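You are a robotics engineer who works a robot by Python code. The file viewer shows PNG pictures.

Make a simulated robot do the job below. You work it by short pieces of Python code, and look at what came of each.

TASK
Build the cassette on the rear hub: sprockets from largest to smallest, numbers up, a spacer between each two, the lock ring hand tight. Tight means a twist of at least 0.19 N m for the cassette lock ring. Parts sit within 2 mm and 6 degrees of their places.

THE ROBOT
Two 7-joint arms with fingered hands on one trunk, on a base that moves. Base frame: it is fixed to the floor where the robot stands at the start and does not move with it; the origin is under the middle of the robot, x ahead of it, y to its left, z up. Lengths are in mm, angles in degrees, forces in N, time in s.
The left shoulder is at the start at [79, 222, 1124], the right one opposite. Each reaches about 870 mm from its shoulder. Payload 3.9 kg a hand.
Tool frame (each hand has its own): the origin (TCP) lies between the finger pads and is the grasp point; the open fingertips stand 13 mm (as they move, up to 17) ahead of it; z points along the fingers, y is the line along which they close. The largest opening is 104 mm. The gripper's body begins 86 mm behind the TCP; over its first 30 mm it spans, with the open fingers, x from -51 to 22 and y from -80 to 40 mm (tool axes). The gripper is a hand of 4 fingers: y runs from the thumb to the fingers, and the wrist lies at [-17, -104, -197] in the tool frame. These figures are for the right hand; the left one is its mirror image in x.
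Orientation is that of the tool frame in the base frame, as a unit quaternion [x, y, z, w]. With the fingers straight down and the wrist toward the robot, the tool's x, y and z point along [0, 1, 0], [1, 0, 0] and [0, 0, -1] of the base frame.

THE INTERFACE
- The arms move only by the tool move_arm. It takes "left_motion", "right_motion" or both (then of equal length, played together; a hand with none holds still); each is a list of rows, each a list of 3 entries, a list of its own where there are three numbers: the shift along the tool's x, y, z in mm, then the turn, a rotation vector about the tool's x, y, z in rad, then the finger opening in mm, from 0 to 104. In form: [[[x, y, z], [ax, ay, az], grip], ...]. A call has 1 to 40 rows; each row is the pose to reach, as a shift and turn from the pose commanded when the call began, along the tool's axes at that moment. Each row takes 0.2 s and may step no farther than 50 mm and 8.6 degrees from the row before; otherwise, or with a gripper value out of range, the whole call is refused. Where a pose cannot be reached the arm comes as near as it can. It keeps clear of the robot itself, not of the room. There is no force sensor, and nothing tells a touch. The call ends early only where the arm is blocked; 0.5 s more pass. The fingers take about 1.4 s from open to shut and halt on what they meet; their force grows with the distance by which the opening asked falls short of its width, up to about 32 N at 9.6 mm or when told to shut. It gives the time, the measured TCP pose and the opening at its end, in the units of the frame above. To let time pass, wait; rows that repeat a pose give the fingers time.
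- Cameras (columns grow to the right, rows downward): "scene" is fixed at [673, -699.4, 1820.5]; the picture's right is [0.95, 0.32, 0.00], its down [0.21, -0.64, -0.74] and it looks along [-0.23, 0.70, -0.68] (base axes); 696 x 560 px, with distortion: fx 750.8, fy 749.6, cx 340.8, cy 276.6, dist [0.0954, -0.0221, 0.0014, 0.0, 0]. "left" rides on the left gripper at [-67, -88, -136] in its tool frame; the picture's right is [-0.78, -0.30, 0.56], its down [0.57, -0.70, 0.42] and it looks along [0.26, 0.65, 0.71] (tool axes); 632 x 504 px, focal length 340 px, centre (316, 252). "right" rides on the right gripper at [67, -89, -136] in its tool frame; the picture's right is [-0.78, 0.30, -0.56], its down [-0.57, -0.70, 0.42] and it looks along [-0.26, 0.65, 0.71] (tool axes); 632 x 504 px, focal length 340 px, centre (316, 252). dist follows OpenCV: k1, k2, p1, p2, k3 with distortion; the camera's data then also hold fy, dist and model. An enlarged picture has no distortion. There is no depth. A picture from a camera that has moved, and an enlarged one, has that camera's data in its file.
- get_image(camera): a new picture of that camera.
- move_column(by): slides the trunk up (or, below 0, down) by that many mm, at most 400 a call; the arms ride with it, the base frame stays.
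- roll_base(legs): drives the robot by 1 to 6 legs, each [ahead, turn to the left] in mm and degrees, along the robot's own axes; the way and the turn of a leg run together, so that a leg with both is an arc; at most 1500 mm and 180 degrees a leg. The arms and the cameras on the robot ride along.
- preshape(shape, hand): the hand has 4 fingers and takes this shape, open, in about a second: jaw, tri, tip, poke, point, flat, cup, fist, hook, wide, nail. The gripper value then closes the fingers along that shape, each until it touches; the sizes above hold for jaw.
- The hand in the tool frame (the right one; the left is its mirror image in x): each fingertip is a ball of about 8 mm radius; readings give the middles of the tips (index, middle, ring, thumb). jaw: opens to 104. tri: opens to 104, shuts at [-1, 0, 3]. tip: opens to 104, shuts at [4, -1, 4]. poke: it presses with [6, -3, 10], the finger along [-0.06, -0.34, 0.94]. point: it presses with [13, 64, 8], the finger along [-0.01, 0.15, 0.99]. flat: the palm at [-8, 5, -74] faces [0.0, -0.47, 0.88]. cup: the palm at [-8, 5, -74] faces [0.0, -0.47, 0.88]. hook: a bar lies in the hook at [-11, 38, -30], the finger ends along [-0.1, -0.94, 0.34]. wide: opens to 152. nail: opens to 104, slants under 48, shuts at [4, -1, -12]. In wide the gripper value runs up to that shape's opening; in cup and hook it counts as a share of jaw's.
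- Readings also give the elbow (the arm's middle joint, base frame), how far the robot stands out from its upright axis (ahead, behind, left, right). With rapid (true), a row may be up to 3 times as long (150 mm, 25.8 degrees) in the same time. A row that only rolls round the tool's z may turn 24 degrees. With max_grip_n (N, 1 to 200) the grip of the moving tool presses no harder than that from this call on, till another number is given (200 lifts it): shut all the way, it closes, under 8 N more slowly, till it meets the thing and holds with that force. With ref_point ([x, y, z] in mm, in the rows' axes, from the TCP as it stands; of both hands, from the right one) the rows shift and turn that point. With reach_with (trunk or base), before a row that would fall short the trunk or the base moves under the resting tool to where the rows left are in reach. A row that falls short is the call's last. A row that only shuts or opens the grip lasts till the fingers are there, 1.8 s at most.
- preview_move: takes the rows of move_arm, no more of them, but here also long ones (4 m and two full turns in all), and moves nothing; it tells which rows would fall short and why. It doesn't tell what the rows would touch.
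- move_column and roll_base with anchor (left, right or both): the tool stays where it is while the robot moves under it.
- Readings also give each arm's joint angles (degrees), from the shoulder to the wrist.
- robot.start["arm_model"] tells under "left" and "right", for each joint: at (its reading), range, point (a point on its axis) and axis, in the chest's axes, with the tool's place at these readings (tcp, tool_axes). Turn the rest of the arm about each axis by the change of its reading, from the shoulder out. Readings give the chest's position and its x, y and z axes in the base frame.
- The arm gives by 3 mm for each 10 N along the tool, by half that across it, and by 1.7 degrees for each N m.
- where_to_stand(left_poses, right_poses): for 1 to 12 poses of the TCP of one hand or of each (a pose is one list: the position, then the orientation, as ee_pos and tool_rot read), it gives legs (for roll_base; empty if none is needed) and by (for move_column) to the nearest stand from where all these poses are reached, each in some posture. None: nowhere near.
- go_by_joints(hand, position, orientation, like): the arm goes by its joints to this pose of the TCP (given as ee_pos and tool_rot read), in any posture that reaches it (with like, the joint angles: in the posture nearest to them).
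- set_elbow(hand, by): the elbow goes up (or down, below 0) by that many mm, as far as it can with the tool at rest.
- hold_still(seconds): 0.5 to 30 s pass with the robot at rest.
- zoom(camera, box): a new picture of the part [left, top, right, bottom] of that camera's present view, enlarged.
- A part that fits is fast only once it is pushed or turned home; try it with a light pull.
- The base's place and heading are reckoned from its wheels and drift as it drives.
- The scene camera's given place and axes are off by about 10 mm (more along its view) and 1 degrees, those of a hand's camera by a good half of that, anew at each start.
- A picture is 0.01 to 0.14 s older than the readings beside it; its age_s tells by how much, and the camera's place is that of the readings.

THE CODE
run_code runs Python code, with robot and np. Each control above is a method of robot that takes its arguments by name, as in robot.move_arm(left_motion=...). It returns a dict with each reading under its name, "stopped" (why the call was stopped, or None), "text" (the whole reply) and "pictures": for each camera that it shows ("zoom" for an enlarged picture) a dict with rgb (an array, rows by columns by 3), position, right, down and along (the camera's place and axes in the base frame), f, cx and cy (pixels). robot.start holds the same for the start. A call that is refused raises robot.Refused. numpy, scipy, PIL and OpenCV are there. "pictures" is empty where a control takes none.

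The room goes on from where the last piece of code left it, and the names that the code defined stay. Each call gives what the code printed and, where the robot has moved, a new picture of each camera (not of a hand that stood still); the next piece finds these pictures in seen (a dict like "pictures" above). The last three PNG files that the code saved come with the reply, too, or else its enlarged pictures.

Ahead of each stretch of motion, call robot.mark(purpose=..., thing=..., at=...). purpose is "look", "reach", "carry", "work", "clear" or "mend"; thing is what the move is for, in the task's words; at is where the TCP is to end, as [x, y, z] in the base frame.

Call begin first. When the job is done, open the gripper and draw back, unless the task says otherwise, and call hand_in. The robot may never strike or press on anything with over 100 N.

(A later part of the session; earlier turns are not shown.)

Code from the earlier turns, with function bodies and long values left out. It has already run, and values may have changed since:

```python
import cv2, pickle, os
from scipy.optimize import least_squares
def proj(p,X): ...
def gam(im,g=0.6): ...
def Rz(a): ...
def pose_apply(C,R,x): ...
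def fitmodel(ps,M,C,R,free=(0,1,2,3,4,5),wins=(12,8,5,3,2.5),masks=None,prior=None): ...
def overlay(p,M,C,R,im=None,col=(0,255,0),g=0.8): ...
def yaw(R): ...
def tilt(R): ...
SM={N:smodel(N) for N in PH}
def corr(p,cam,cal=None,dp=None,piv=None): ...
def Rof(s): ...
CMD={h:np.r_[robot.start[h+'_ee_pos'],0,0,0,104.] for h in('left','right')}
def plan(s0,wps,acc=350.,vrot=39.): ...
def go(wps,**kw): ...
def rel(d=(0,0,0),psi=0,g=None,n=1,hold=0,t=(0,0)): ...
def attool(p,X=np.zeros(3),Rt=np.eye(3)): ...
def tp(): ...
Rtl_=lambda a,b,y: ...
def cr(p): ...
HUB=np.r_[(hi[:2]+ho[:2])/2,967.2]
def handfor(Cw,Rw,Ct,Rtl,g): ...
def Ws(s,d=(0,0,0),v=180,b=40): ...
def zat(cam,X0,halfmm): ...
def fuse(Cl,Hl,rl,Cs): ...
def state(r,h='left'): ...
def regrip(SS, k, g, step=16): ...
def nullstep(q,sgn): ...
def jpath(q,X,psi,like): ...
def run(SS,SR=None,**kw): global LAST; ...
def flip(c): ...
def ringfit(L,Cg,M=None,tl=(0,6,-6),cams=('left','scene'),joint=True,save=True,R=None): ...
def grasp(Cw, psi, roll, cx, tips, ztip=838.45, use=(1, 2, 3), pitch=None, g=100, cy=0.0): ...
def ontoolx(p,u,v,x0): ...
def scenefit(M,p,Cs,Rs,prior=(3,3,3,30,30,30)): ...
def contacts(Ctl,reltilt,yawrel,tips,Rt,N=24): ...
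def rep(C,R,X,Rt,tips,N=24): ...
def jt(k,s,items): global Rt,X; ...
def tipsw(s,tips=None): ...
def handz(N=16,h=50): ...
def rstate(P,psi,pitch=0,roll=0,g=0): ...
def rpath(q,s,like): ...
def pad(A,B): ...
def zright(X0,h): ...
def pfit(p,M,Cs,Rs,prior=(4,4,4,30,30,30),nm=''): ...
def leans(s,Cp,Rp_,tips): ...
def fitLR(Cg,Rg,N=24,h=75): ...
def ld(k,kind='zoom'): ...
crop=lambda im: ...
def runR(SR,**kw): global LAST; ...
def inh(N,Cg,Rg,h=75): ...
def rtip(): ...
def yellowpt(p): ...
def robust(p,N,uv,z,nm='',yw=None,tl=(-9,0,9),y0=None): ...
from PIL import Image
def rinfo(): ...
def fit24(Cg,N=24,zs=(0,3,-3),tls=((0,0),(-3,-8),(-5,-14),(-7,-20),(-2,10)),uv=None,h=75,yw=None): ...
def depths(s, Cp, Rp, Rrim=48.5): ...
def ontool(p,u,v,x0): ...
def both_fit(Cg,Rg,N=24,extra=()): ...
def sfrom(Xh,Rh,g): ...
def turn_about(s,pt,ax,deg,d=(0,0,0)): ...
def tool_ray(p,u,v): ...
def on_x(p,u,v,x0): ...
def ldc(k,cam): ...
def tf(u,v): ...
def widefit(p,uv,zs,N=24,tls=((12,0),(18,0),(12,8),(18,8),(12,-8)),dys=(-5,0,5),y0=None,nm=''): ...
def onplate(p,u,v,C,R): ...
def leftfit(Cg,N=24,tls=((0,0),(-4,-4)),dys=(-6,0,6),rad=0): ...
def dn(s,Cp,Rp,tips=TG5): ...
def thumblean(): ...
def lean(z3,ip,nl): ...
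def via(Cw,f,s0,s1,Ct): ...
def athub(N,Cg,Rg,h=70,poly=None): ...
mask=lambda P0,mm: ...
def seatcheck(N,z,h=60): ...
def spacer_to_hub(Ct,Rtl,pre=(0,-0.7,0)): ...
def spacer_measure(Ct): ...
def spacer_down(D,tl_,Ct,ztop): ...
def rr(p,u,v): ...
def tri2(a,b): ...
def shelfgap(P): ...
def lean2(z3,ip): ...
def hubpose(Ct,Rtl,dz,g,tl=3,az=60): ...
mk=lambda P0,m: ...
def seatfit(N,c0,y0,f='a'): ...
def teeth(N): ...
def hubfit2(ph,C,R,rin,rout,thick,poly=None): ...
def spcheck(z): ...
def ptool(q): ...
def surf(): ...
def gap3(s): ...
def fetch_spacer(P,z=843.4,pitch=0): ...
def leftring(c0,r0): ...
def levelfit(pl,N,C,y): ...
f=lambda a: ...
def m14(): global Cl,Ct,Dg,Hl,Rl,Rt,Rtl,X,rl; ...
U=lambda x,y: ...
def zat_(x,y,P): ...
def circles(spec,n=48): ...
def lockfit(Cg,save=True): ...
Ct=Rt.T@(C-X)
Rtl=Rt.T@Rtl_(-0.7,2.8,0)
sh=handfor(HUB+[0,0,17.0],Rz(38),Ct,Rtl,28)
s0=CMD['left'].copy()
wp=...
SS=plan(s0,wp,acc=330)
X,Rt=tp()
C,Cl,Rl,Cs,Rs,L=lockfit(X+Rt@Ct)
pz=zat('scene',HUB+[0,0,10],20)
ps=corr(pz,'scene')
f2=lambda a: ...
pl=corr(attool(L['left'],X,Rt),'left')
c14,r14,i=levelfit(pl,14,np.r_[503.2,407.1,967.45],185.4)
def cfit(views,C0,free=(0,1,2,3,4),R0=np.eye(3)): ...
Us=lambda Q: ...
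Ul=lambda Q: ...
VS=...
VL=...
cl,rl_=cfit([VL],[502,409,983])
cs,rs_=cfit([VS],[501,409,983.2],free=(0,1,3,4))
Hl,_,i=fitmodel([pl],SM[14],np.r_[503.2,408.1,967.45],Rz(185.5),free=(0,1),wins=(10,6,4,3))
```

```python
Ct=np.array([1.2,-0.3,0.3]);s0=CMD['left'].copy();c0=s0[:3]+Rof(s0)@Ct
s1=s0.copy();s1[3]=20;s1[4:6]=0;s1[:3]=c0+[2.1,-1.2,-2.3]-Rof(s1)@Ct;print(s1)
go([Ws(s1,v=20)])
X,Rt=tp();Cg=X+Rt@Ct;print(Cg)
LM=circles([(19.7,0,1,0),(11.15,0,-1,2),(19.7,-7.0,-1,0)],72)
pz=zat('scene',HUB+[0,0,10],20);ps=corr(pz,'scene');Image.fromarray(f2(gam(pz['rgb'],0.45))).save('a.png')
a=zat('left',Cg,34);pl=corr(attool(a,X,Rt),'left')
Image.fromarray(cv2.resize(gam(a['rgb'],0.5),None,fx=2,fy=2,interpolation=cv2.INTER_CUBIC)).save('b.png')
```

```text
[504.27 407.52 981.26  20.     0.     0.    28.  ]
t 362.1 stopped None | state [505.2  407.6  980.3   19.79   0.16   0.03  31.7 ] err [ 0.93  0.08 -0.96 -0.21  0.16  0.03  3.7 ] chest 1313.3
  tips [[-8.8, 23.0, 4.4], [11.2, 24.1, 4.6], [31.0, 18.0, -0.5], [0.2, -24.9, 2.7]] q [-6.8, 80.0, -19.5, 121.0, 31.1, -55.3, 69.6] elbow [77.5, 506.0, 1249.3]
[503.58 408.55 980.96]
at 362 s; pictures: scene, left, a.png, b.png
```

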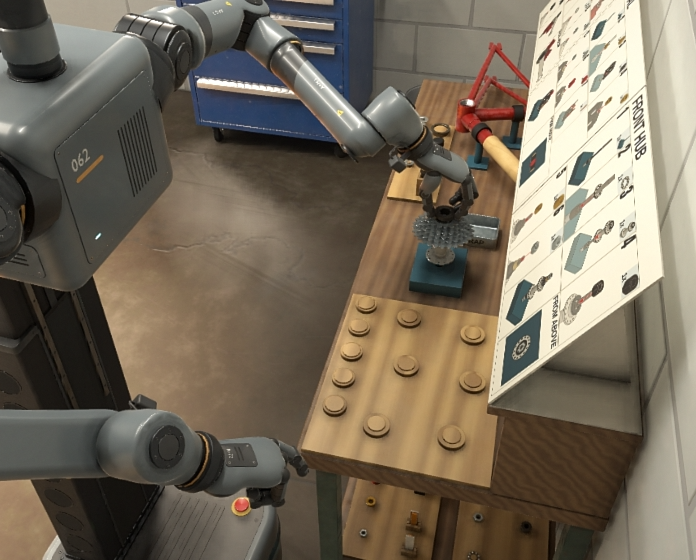

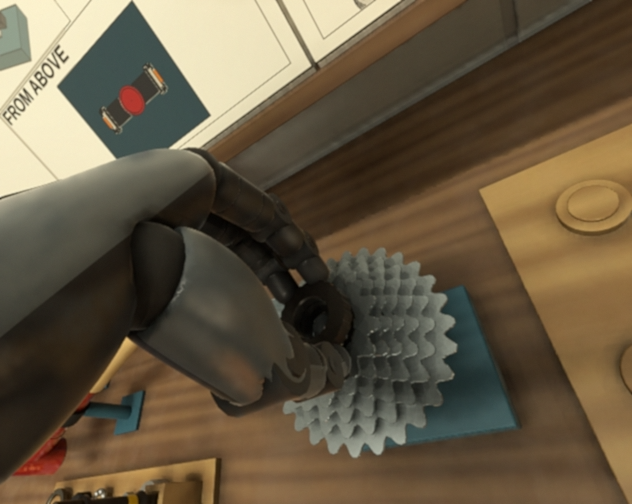

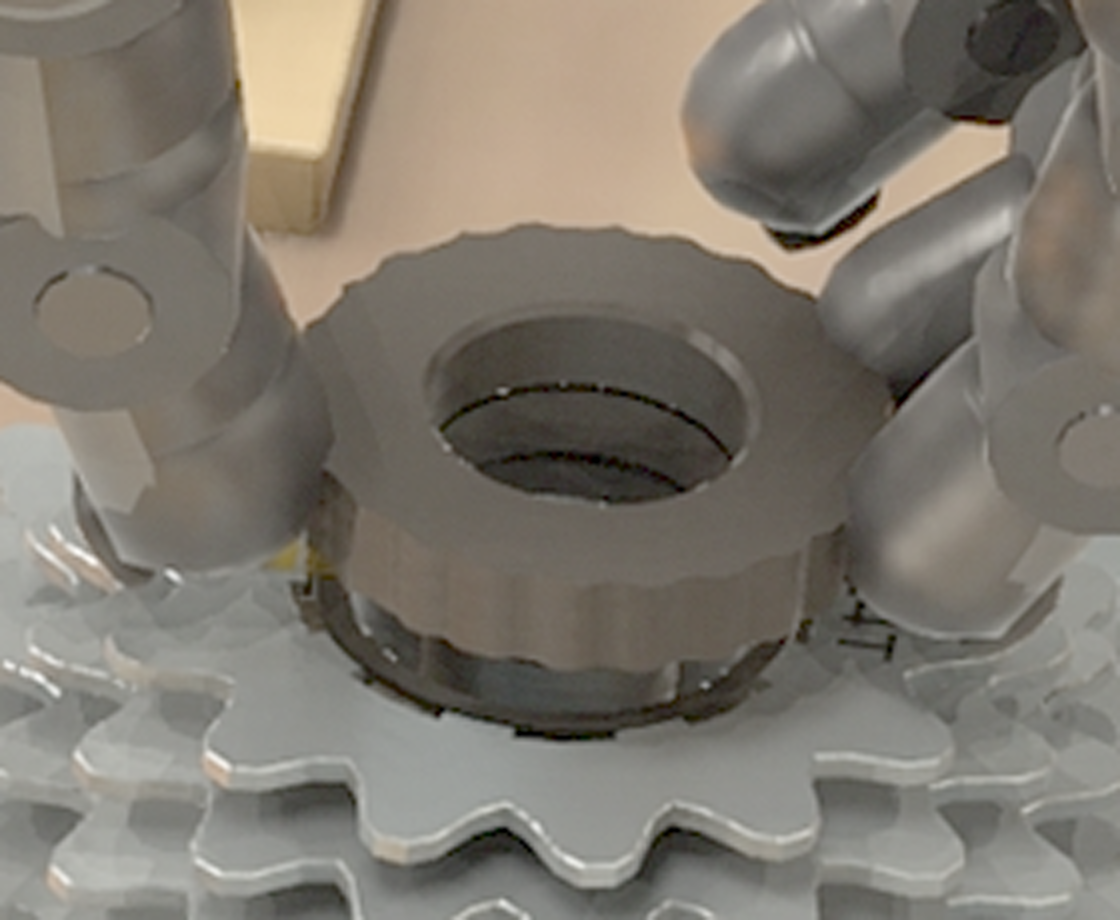

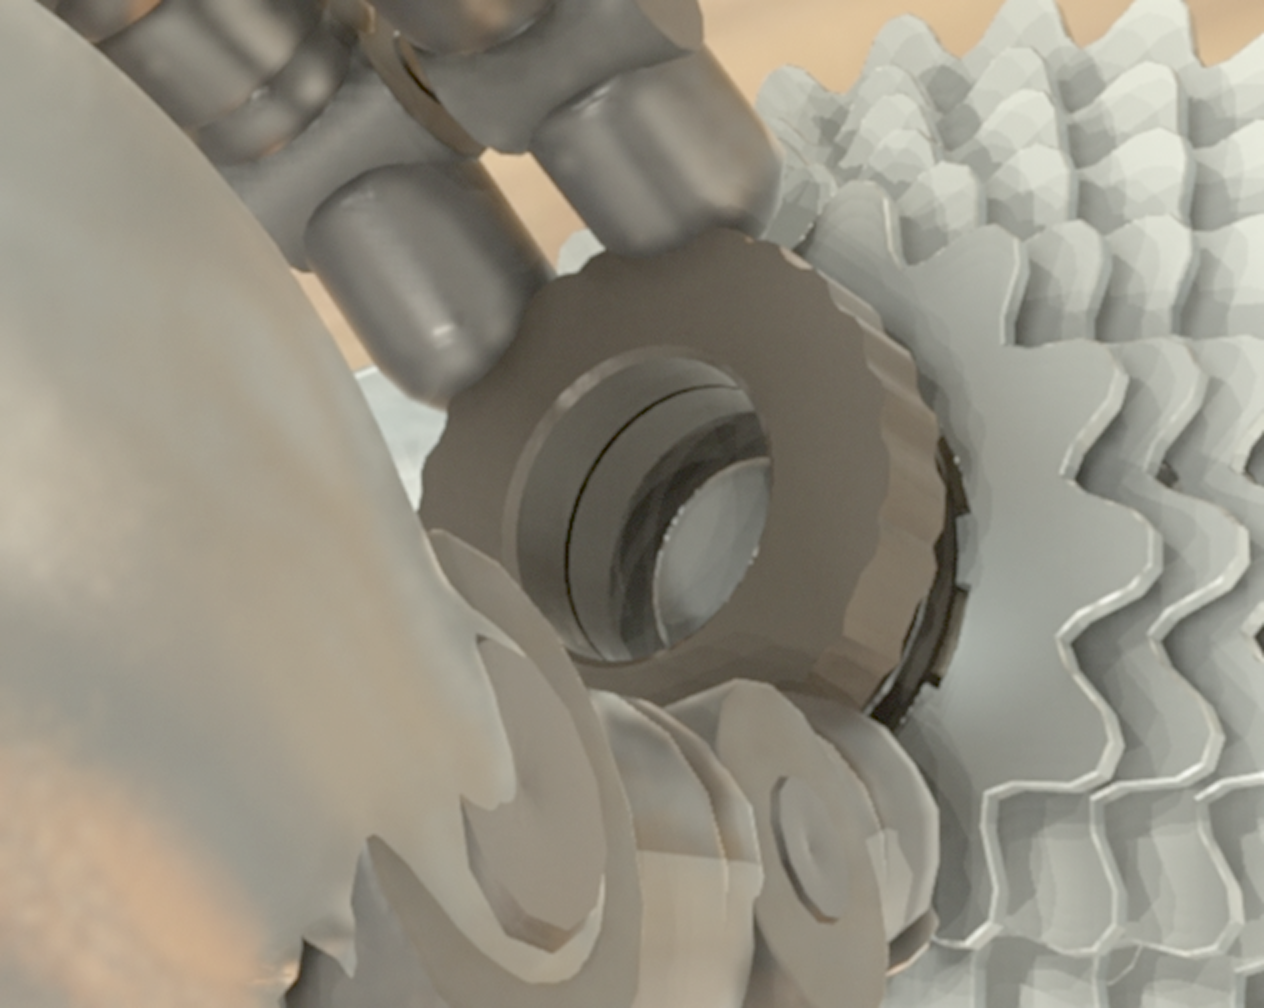

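```python
VS=(ps,[((11.15,0),Us([(422,392),(763,412),(590,301),(603,505)])),((10.5,-7),Us([(570,385),(700,427),(460,415)])),((10.5,-12),Us([(560,452),(485,462),(660,475)])),((19.8,0),Us([(610,588),(545,226),(420,250),(740,258)])),((19.8,-7),Us([(600,669)]))])
VL=(pl,[((11.15,0),Ul([(665,345),(503,545),(605,661),(772,460),(560,398),(722,608),(742,382)])),((10.5,-7),Ul([(567,555),(612,442),(722,385)])),((10.5,-12),Ul([(610,575),(643,474),(742,412)])),((19.7,0),Ul([(882,430),(705,235),(440,435),(873,588),(560,277)])),((19.7,-7),Ul([(940,470),(915,618)]))])
cl,rl_=cfit([VL],[503,409,980]);cs,rs_=cfit([VS],[502,409,981],free=(0,1,3,4))
Hl,_,i=fitmodel([pl],SM[14],np.r_[503.2,408.1,967.45],Rz(185.5),free=(0,1),wins=(16,10,6,4,3),masks=[lambda P0,m:(m[:,0]>480)&(np.hypot(P0[:,0],P0[:,1])>24)]);print(Hl,i['inl'],i['n'])
Ha,_=cfit([(pl,[((8.5,0.6),Ul([(654,580),(690,495),(755,460)]))])],[503,408,967.2],free=(0,1))
for H_ in(Hl-[0,0,0.25],Ha): print(fuse(cl,H_,(H_-pl['position'])/np.linalg.norm(H_-pl['position']),cs))
Image.fromarray(overlay(pl,SM[14],Hl,Rz(185.5),g=0.6)).save('c.png')
```

```text
[505.05 410.12 978.66] [-0.29 -0.91] rms 1.49
[502.91 410.9  981.  ] [0.76 0.31] rms 0.64
[502.03 407.83 967.45] 8 8
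[502.39 407.76 967.2 ] [0. 0.] rms 0.59
offset: left only [ 3.02  2.29 11.46] fused [ 1.37 -0.29 15.63] [ 1.32 -0.33 15.59]
[ 1.35 -0.31 15.61]
offset: left only [ 2.66  2.36 11.46] fused [ 1.18  0.07 15.17] [ 1.25  0.13 15.24]
[ 1.22  0.1  15.21]
at 362 s; pictures: c.png
```

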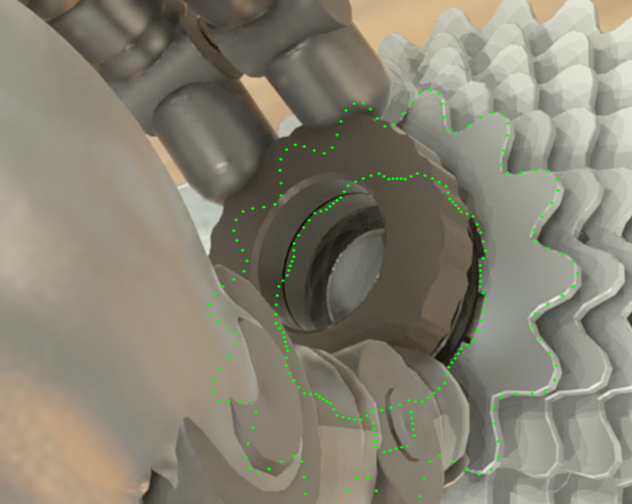

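```python
s1=CMD['left'].copy();s1[:3]+=[-1.05,-0.25,-1.4];s2=s1.copy();s2[2]-=2.9
go([Ws(s1,v=9,b=0.5),Ws(s2,v=10)])
def lockview():
    global ps,pl,X,Rt
    X,Rt=tp();pz=zat('scene',HUB+[0,0,10],20);ps=corr(pz,'scene');Image.fromarray(f2(gam(pz['rgb'],0.45))).save('a.png')
    a=zat('left',HUB+[0,0,10],34);pl=corr(attool(a,X,Rt),'left');Image.fromarray(gam(a['rgb'],0.5)).save('b.png')
    best=None
    for z in np.arange(973.5,983,1.5):
        c,r_,i=fitmodel([ps],LM,np.r_[HUB[:2],z],np.eye(3),free=(0,2),wins=(6,4,3))
        if best is None or i['inl']>best[2]['inl']: best=(c,r_,i)
    c,r_,i=best;print('lock ring x off %.2f top %.2f'%(c[0]-HUB[0],c[2]),i['inl'],i['n'],i['med']);return c
c=lockview()
```

```text
t 363.1 stopped None | state [503.2  406.8  977.8   19.95   0.19  -0.13  32.3 ] err [-0.02 -0.47  0.84 -0.05  0.19 -0.13  4.3 ] chest 1313.3
  tips [[-8.8, 23.0, 4.4], [11.2, 24.1, 4.6], [31.0, 18.0, -0.5], [-0.1, -26.2, 3.1]] q [-6.7, 79.4, -19.9, 120.7, 30.4, -55.2, 69.8] elbow [76.2, 505.7, 1249.4]
lock ring x off 0.13 top 979.46 106 110 0.45
at 363 s; pictures: scene, left, a.png, b.png
```

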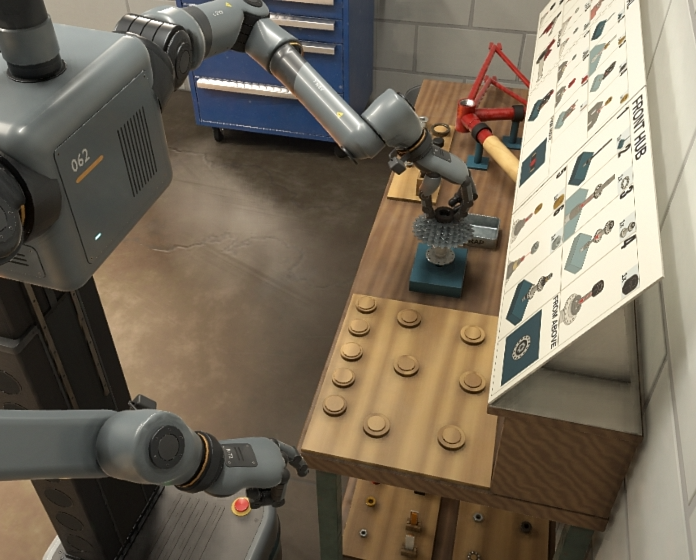

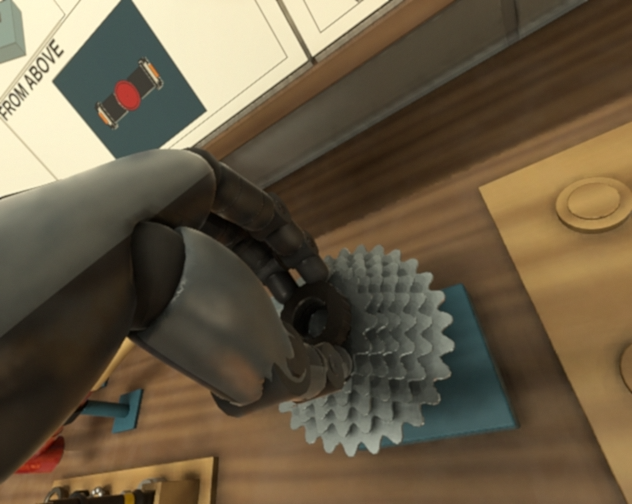

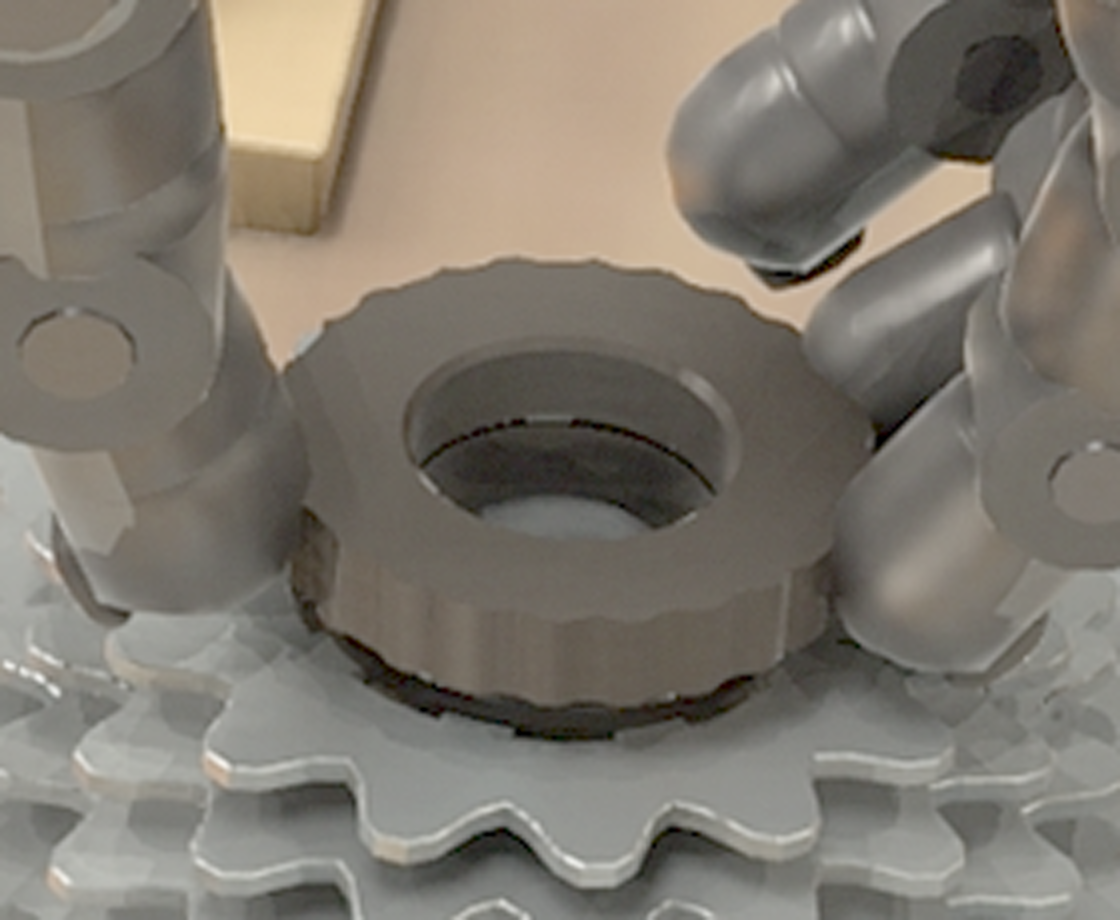

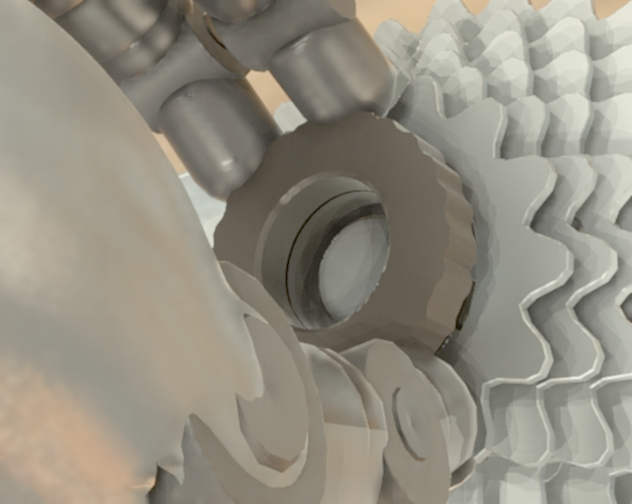

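```python
Ct=np.array([1.4,0,0]);s0=CMD['left'].copy();cc=s0[:3]+Rof(s0)@Ct;print(cc)
def stroke(p0,p1,z0,z1,g,step,c=None):
    c=cc if c is None else c;n=int(np.ceil(abs(p1-p0)/step))+1
    w=np.r_[0.5,np.ones(n-2),0.5];u=np.cumsum(w)/w.sum();out=[]
    for f_ in u:
        s=np.r_[0,0,0,p0+(p1-p0)*f_,0,0,g];s[:3]=np.r_[c[:2],z0+(z1-z0)*f_]-Rof(s)@Ct;out.append(s)
    return np.array(out)
SS=stroke(20,-120,s0[2],s0[2],28,8.4);print(len(SS),min(gap3(s) for s in SS))
robot.mark(purpose='work',thing='lock ring',at=SS[-1,:3].tolist())
run(SS)
c=lockview()
```

```text
[502.74 408.59 976.96]
18 32
t 367.0 stopped None | state [ 501.1   410.3   978.7  -120.16   -0.14   -0.08   31.9 ] err [-0.43  1.01  1.74 -0.16 -0.14 -0.08  3.9 ] chest 1313.4
  tips [[-8.8, 23.0, 4.4], [10.8, 23.4, 4.3], [31.0, 18.0, -0.5], [-0.1, -26.2, 3.1]] q [35.4, 65.4, -32.8, 74.5, 107.4, -101.1, -109.2] elbow [221.3, 462.9, 1230.2]
lock ring x off -0.35 top 973.50 33 61 1.38
at 367 s; pictures: scene, left, a.png, b.png
```

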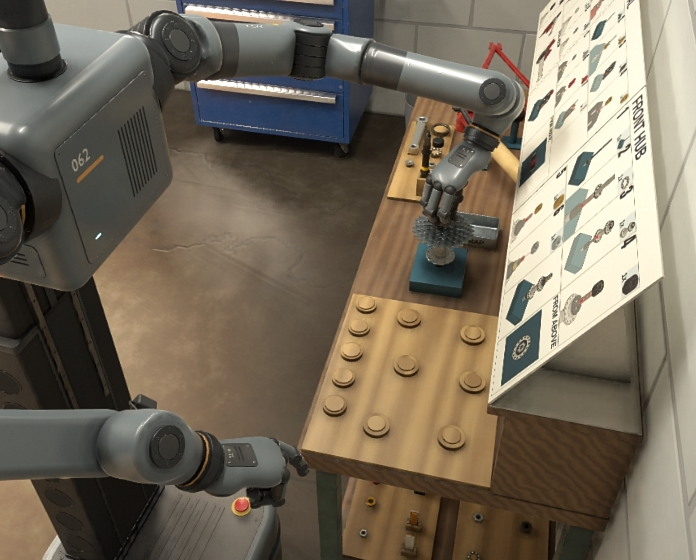

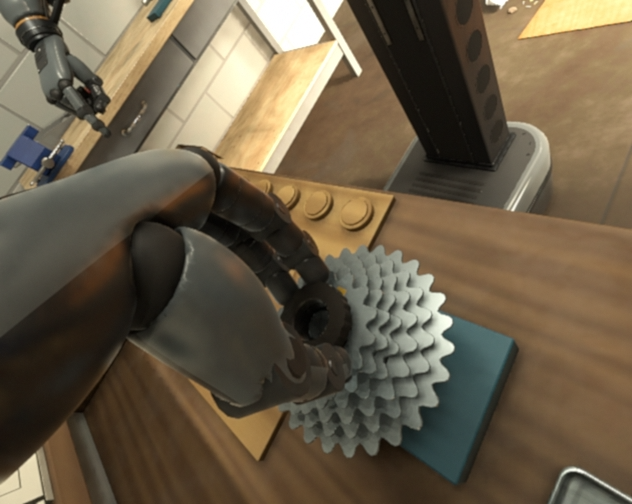

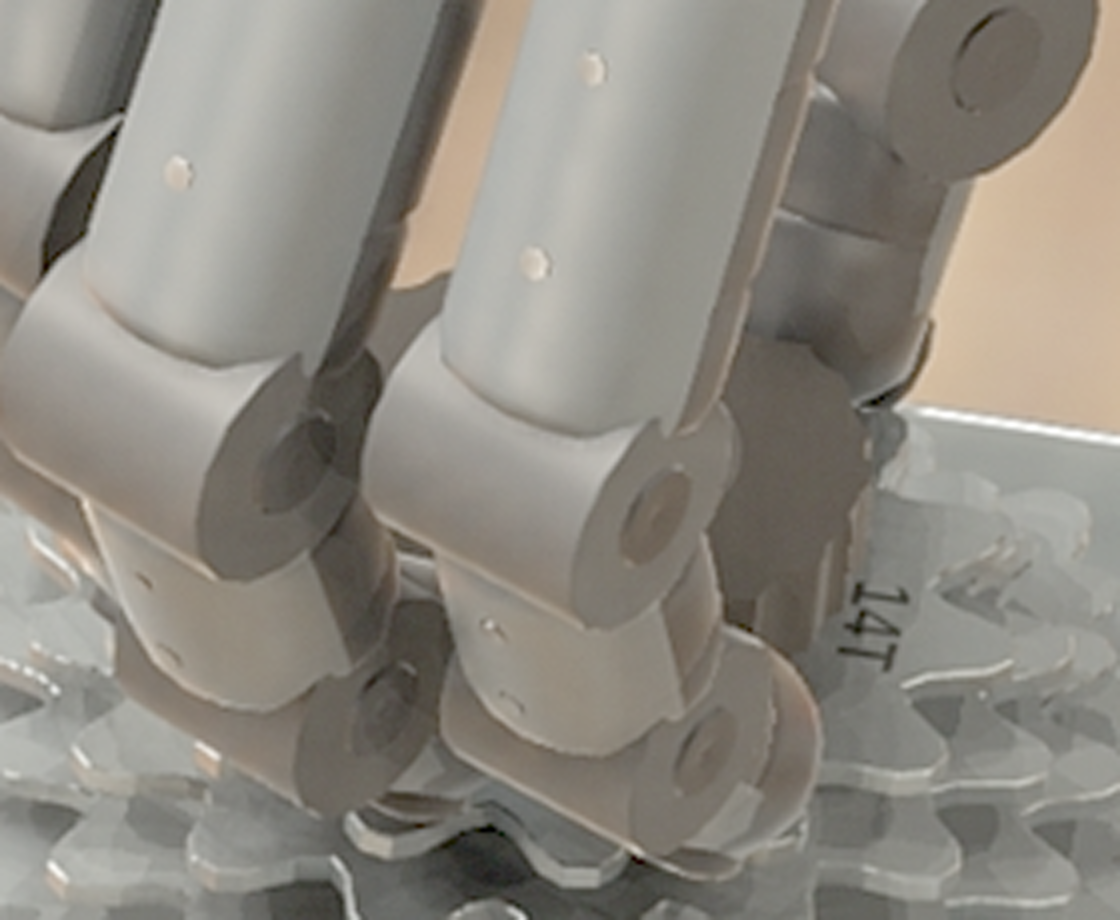

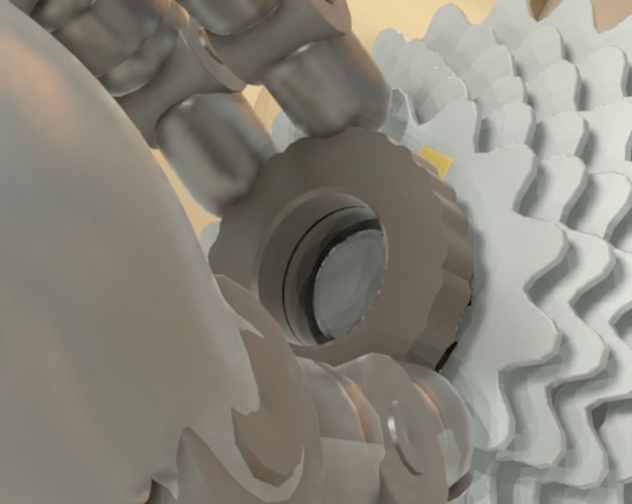

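```python
robot.mark(purpose='work',thing='lock ring',at=[cc[0],cc[1],979.5])
A=rel((0,0,2.5),g=48,n=1,hold=1)
B=stroke(-120,48,979.5,979.5,48,23.5)
try: run(np.r_[A,B])
except robot.Refused as e:
    print('refused',e)
c=lockview()
```

```text
t 369.9 stopped None | state [504.7  407.7  979.9   48.16   0.13  -0.3   47.2 ] err [ 0.92  0.05  0.4   0.16  0.13 -0.3  -0.8 ] chest 1309.3
  tips [[-10.4, 32.3, 3.5], [11.2, 31.7, 4.5], [32.2, 32.4, 0.5], [0.3, -32.4, 2.8]] q [0.8, 65.4, -21.7, 119.4, 21.1, -82.7, 88.0] elbow [97.6, 480.6, 1180.8]
lock ring x off 0.09 top 979.05 102 108 0.35
at 370 s; pictures: scene, left, a.png, b.png
```

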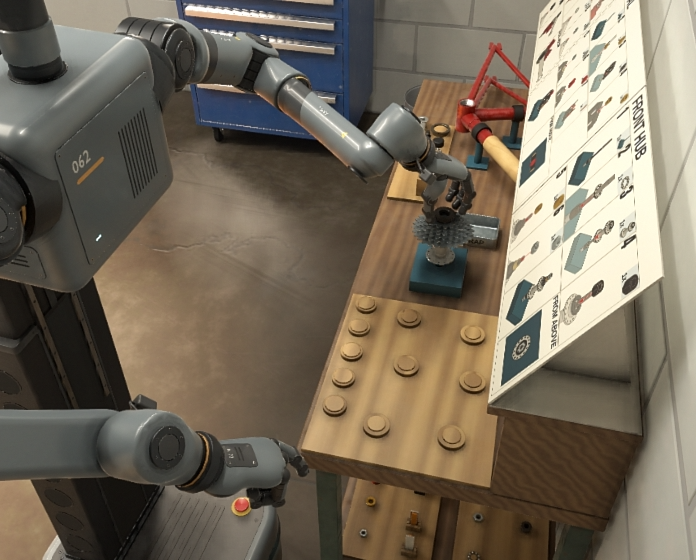

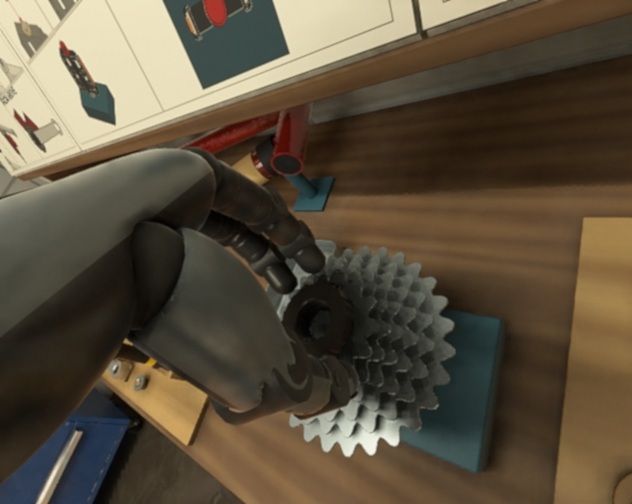

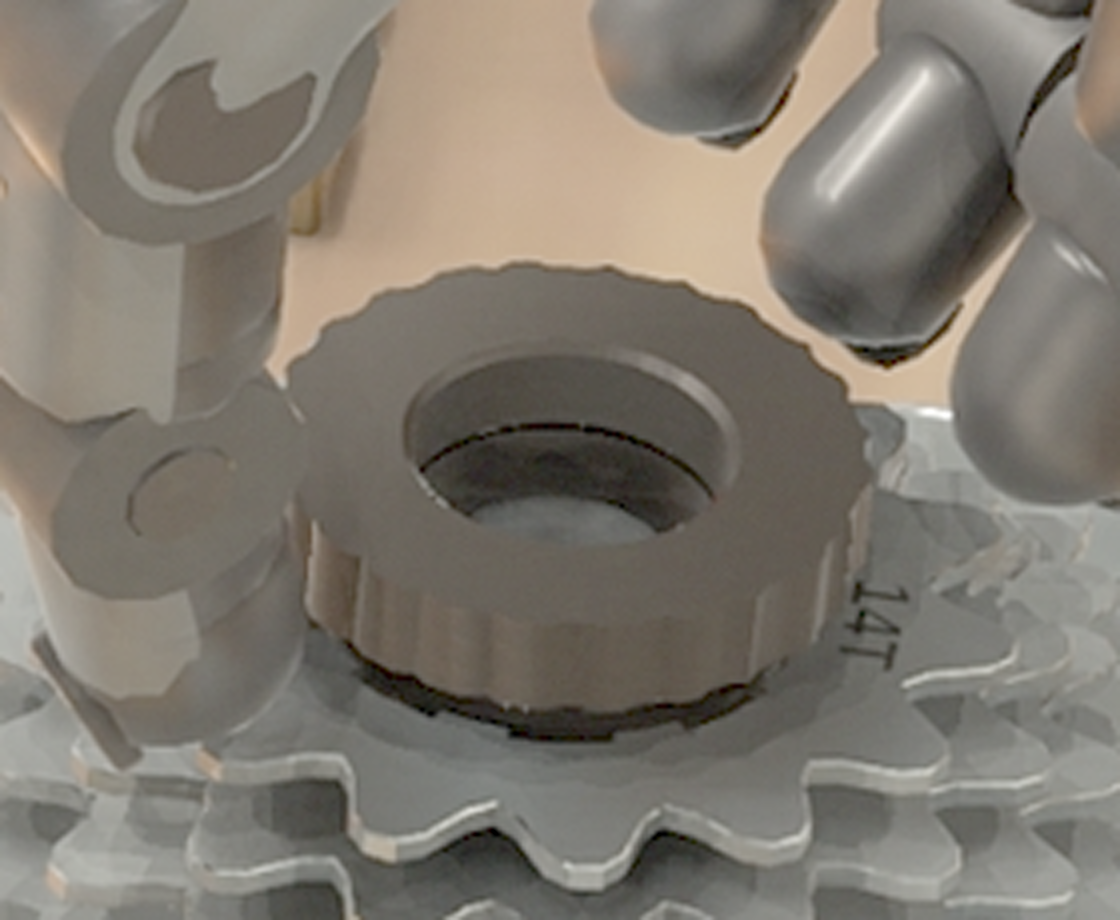

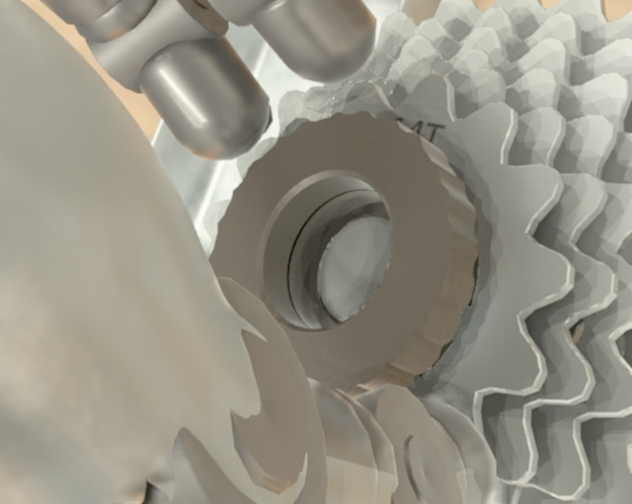

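```python
P0s,P1s=48,-130
print([ (p_,gap3(np.r_[cc[:2],979,p_,0,0,28])) for p_ in(-120,-130,-140)])
def cycle(z0,z1,zr,gs=28,go_=45,F=10,step=23.5,back=True):
    s=CMD['left'].copy();c_=s.copy();c_[6]=gs
    A=stroke(s[3],P1s,z0,z1,gs,step);o=A[-1].copy();o[6]=go_
    SS=np.r_[[c_],A,[o]]
    if back: SS=np.r_[SS,stroke(P1s,P0s,z1+0.6,zr,go_,23.5)]
    robot.mark(purpose='work',thing='lock ring',at=SS[-1,:3].tolist())
    return run(SS,max_grip_n=F)
cycle(979.3,978.7,979.3);c=lockview()
```

```text
[(-120, 69), (-130, 58), (-140, 49)]
t 376.4 stopped None | state [503.6  407.   979.6   47.8    0.13  -0.3   43.  ] err [-0.18 -0.65  0.3  -0.2   0.13 -0.3  -2.  ] chest 1312.2
  tips [[-10.3, 29.9, 4.3], [10.6, 29.7, 3.5], [31.9, 30.6, 0.7], [0.7, -31.7, 2.1]] q [0.0, 62.4, -20.1, 119.1, 19.2, -83.7, 85.7] elbow [98.1, 474.9, 1167.3]
lock ring x off 0.20 top 978.62 98 108 0.39
at 376 s; pictures: scene, left, a.png, b.png
```

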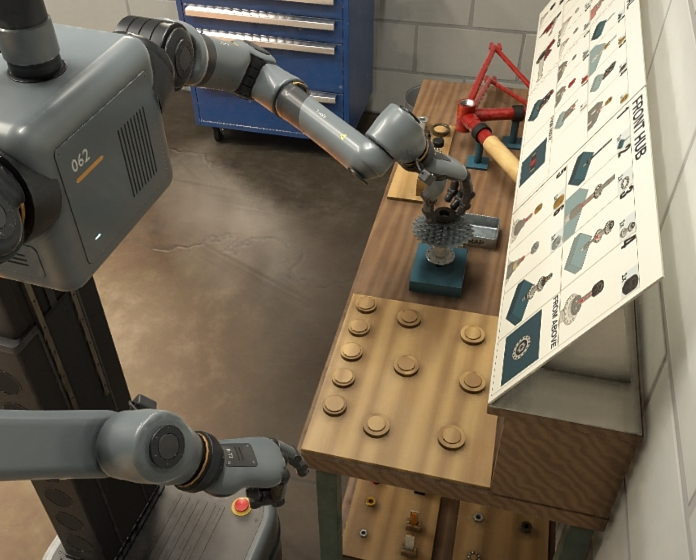

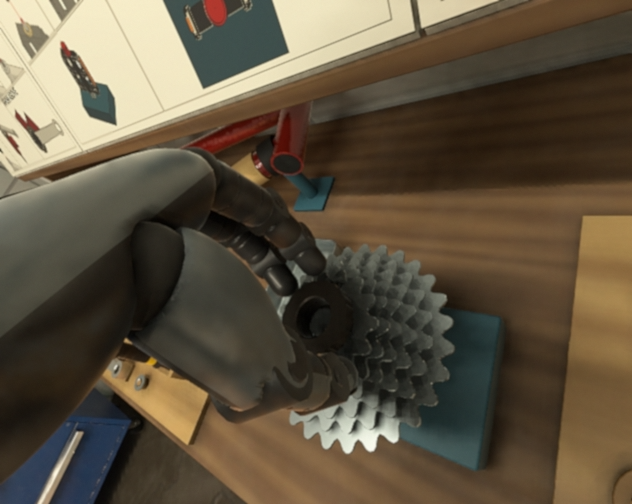

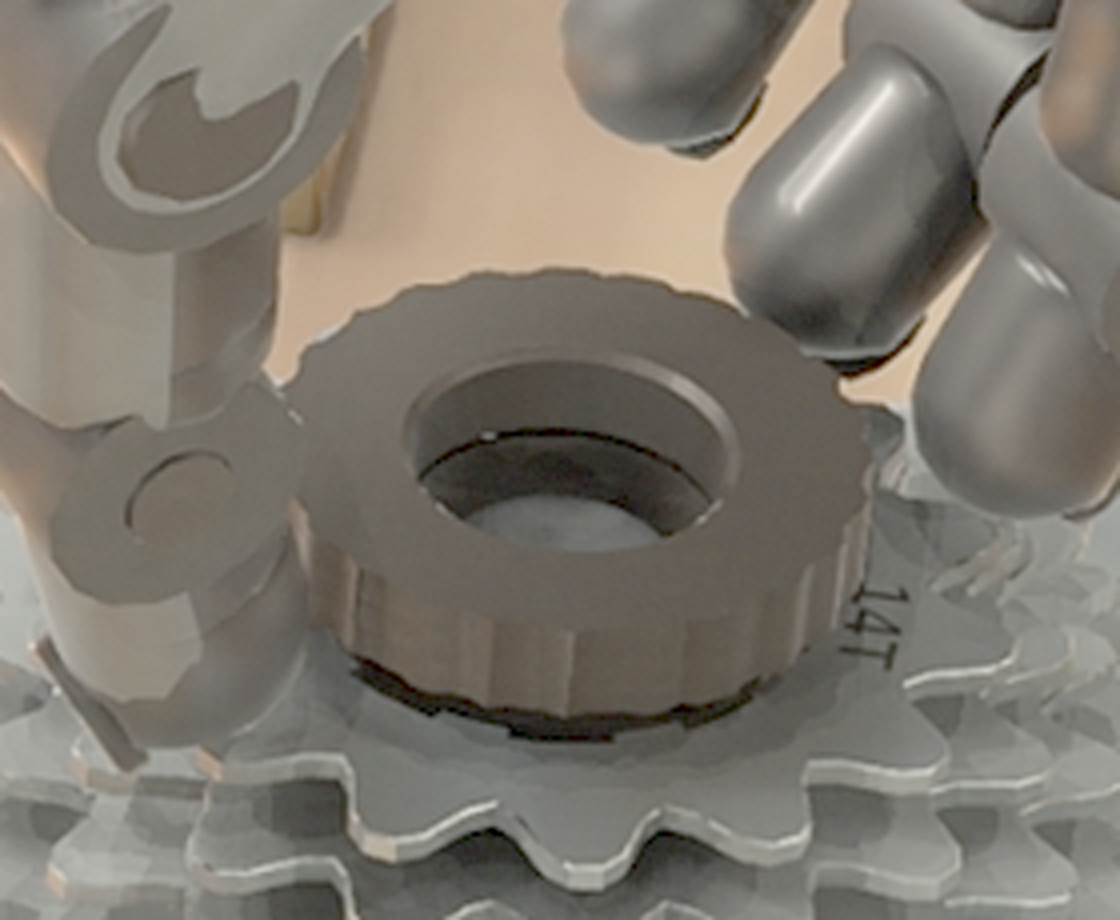

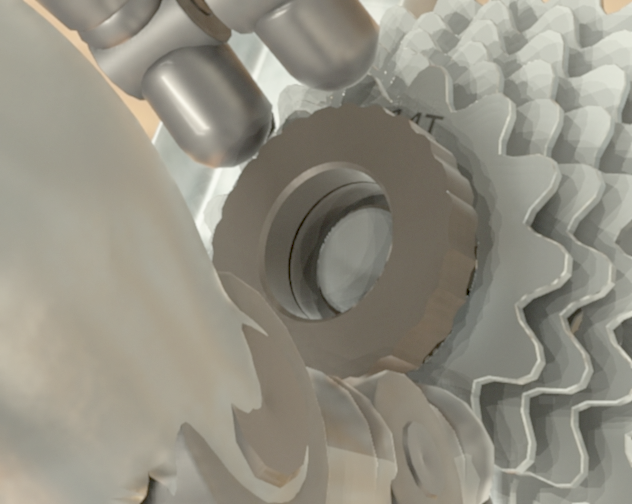

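```python
hs=[979.46,979.05,978.62]
for k in range(3):
    cycle(979.3,978.7,979.3);c=lockview();hs.append(round(c[2],2))
    if hs[-2]-hs[-1]<0.2: break
print(hs)
```

```text
t 382.7 stopped None | state [503.8  407.3  979.9   48.16   0.13  -0.3   44.5 ] err [ 0.02 -0.35  0.6   0.16  0.13 -0.3  -0.5 ] chest 1313.7
  tips [[-8.6, 29.9, 3.1], [10.6, 29.7, 3.5], [31.9, 30.6, 0.7], [-0.7, -30.7, 1.9]] q [0.0, 62.0, -20.2, 118.9, 18.7, -83.7, 85.8] elbow [100.4, 474.9, 1169.5]
lock ring x off 0.07 top 978.03 99 105 0.31
t 389.3 stopped None | state [503.8  407.8  980.8   47.91  -0.17   0.19  44.5 ] err [ 0.02  0.15  1.5  -0.09 -0.17  0.19 -0.5 ] chest 1313.3
  tips [[-10.1, 30.0, 3.6], [10.6, 29.7, 3.5], [31.9, 30.6, 0.7], [-0.7, -30.7, 1.9]] q [0.0, 62.3, -19.7, 119.1, 19.8, -83.8, 85.3] elbow [98.7, 476.7, 1168.4]
lock ring x off 0.09 top 977.61 103 107 0.4
t 395.6 stopped None | state [504.4  407.3  979.9   48.27  -0.12  -0.32  45.  ] err [ 0.62 -0.35  0.6   0.27 -0.12 -0.32  0.  ] chest 1307.3
  tips [[-9.7, 30.4, 4.2], [10.6, 29.7, 3.5], [31.3, 29.9, 1.1], [-0.7, -30.7, 1.9]] q [0.8, 65.7, -21.3, 119.9, 21.6, -83.1, 88.0] elbow [104.4, 481.3, 1180.0]
lock ring x off 0.09 top 977.04 102 107 0.27
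[979.46, 979.05, 978.62, np.float64(978.03), np.float64(977.61), np.float64(977.04)]
at 396 s; pictures: scene, a.png, b.png
```

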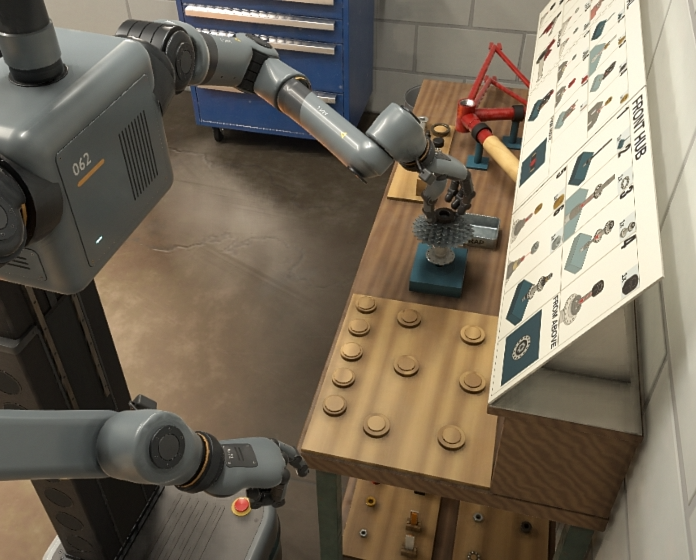

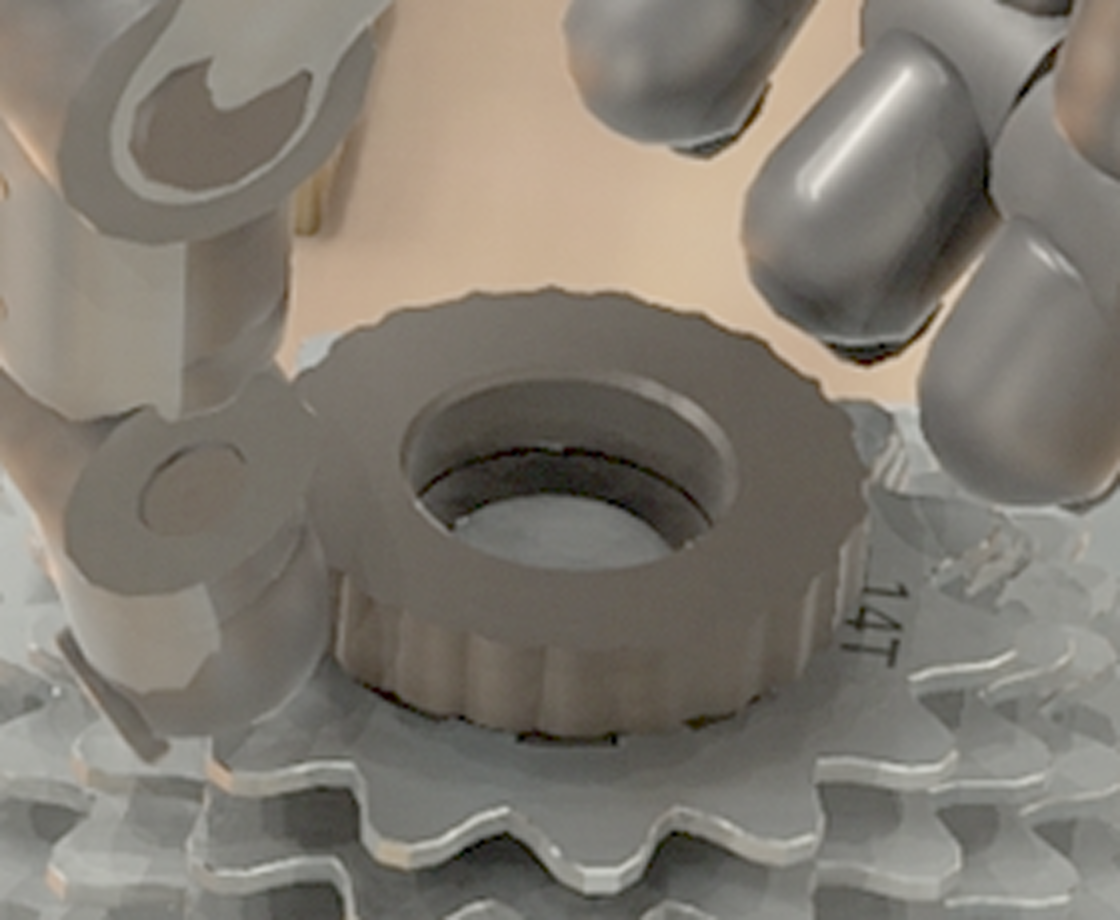

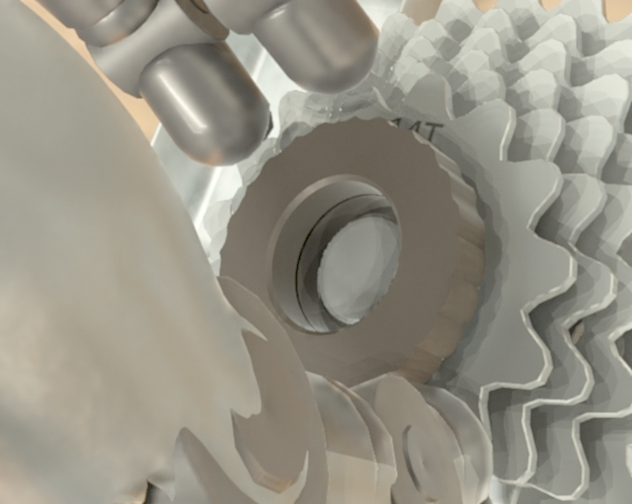

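```python
for k in range(4):
    cycle(978.9,978.4,979.0);c=lockview();hs.append(round(float(c[2]),2))
    if hs[-2]-hs[-1]<0.25: break
print(hs)
```

```text
t 401.9 stopped None | state [503.3  407.7  979.8   48.06  -0.19  -0.17  43.9 ] err [-0.48  0.05  0.8   0.06 -0.19 -0.17 -1.1 ] chest 1307.5
  tips [[-9.7, 30.1, 3.9], [10.6, 29.7, 3.5], [31.3, 29.9, 1.1], [0.1, -32.4, 2.4]] q [0.3, 64.1, -20.2, 119.7, 21.1, -83.6, 86.6] elbow [99.2, 480.1, 1173.5]
lock ring x off 0.12 top 976.58 99 112 0.25
t 408.5 stopped None | state [503.   407.4  979.7   48.06   0.11  -0.04  45.6 ] err [-0.78 -0.25  0.7   0.06  0.11 -0.04  0.6 ] chest 1307.1
  tips [[-9.4, 30.1, 4.8], [11.3, 29.4, 3.5], [31.3, 29.9, 1.1], [1.1, -30.6, 2.2]] q [0.4, 63.8, -20.3, 119.7, 20.5, -84.0, 86.3] elbow [102.5, 476.7, 1169.9]
lock ring x off 0.10 top 976.00 102 106 0.29
t 414.7 stopped None | state [503.2  408.1  979.9   48.06   0.17  -0.19  45.7 ] err [-0.58  0.45  0.9   0.06  0.17 -0.19  0.7 ] chest 1309.3
  tips [[-10.9, 29.7, 3.1], [11.3, 29.4, 3.5], [31.3, 29.9, 1.1], [-0.5, -30.8, 2.7]] q [0.2, 63.7, -20.3, 119.5, 20.2, -83.5, 86.3] elbow [98.4, 478.6, 1170.6]
lock ring x off 0.08 top 975.60 96 100 0.37
t 421.0 stopped None | state [503.2  407.3  979.8   47.91   0.07  -0.15  45.7 ] err [-0.58 -0.35  0.8  -0.09  0.07 -0.15  0.7 ] chest 1307.7
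  tips [[-9.6, 30.8, 3.7], [10.6, 30.2, 4.6], [31.3, 29.9, 1.1], [-0.5, -30.8, 2.7]] q [0.4, 64.0, -20.5, 119.7, 20.5, -83.6, 86.7] elbow [99.0, 476.7, 1172.6]
lock ring x off 0.14 top 975.24 91 98 0.32
[979.46, 979.05, 978.62, np.float64(978.03), np.float64(977.61), np.float64(977.04), 976.58, 976.0, 975.6, 975.24]
at 421 s; pictures: scene, a.png, b.png
```

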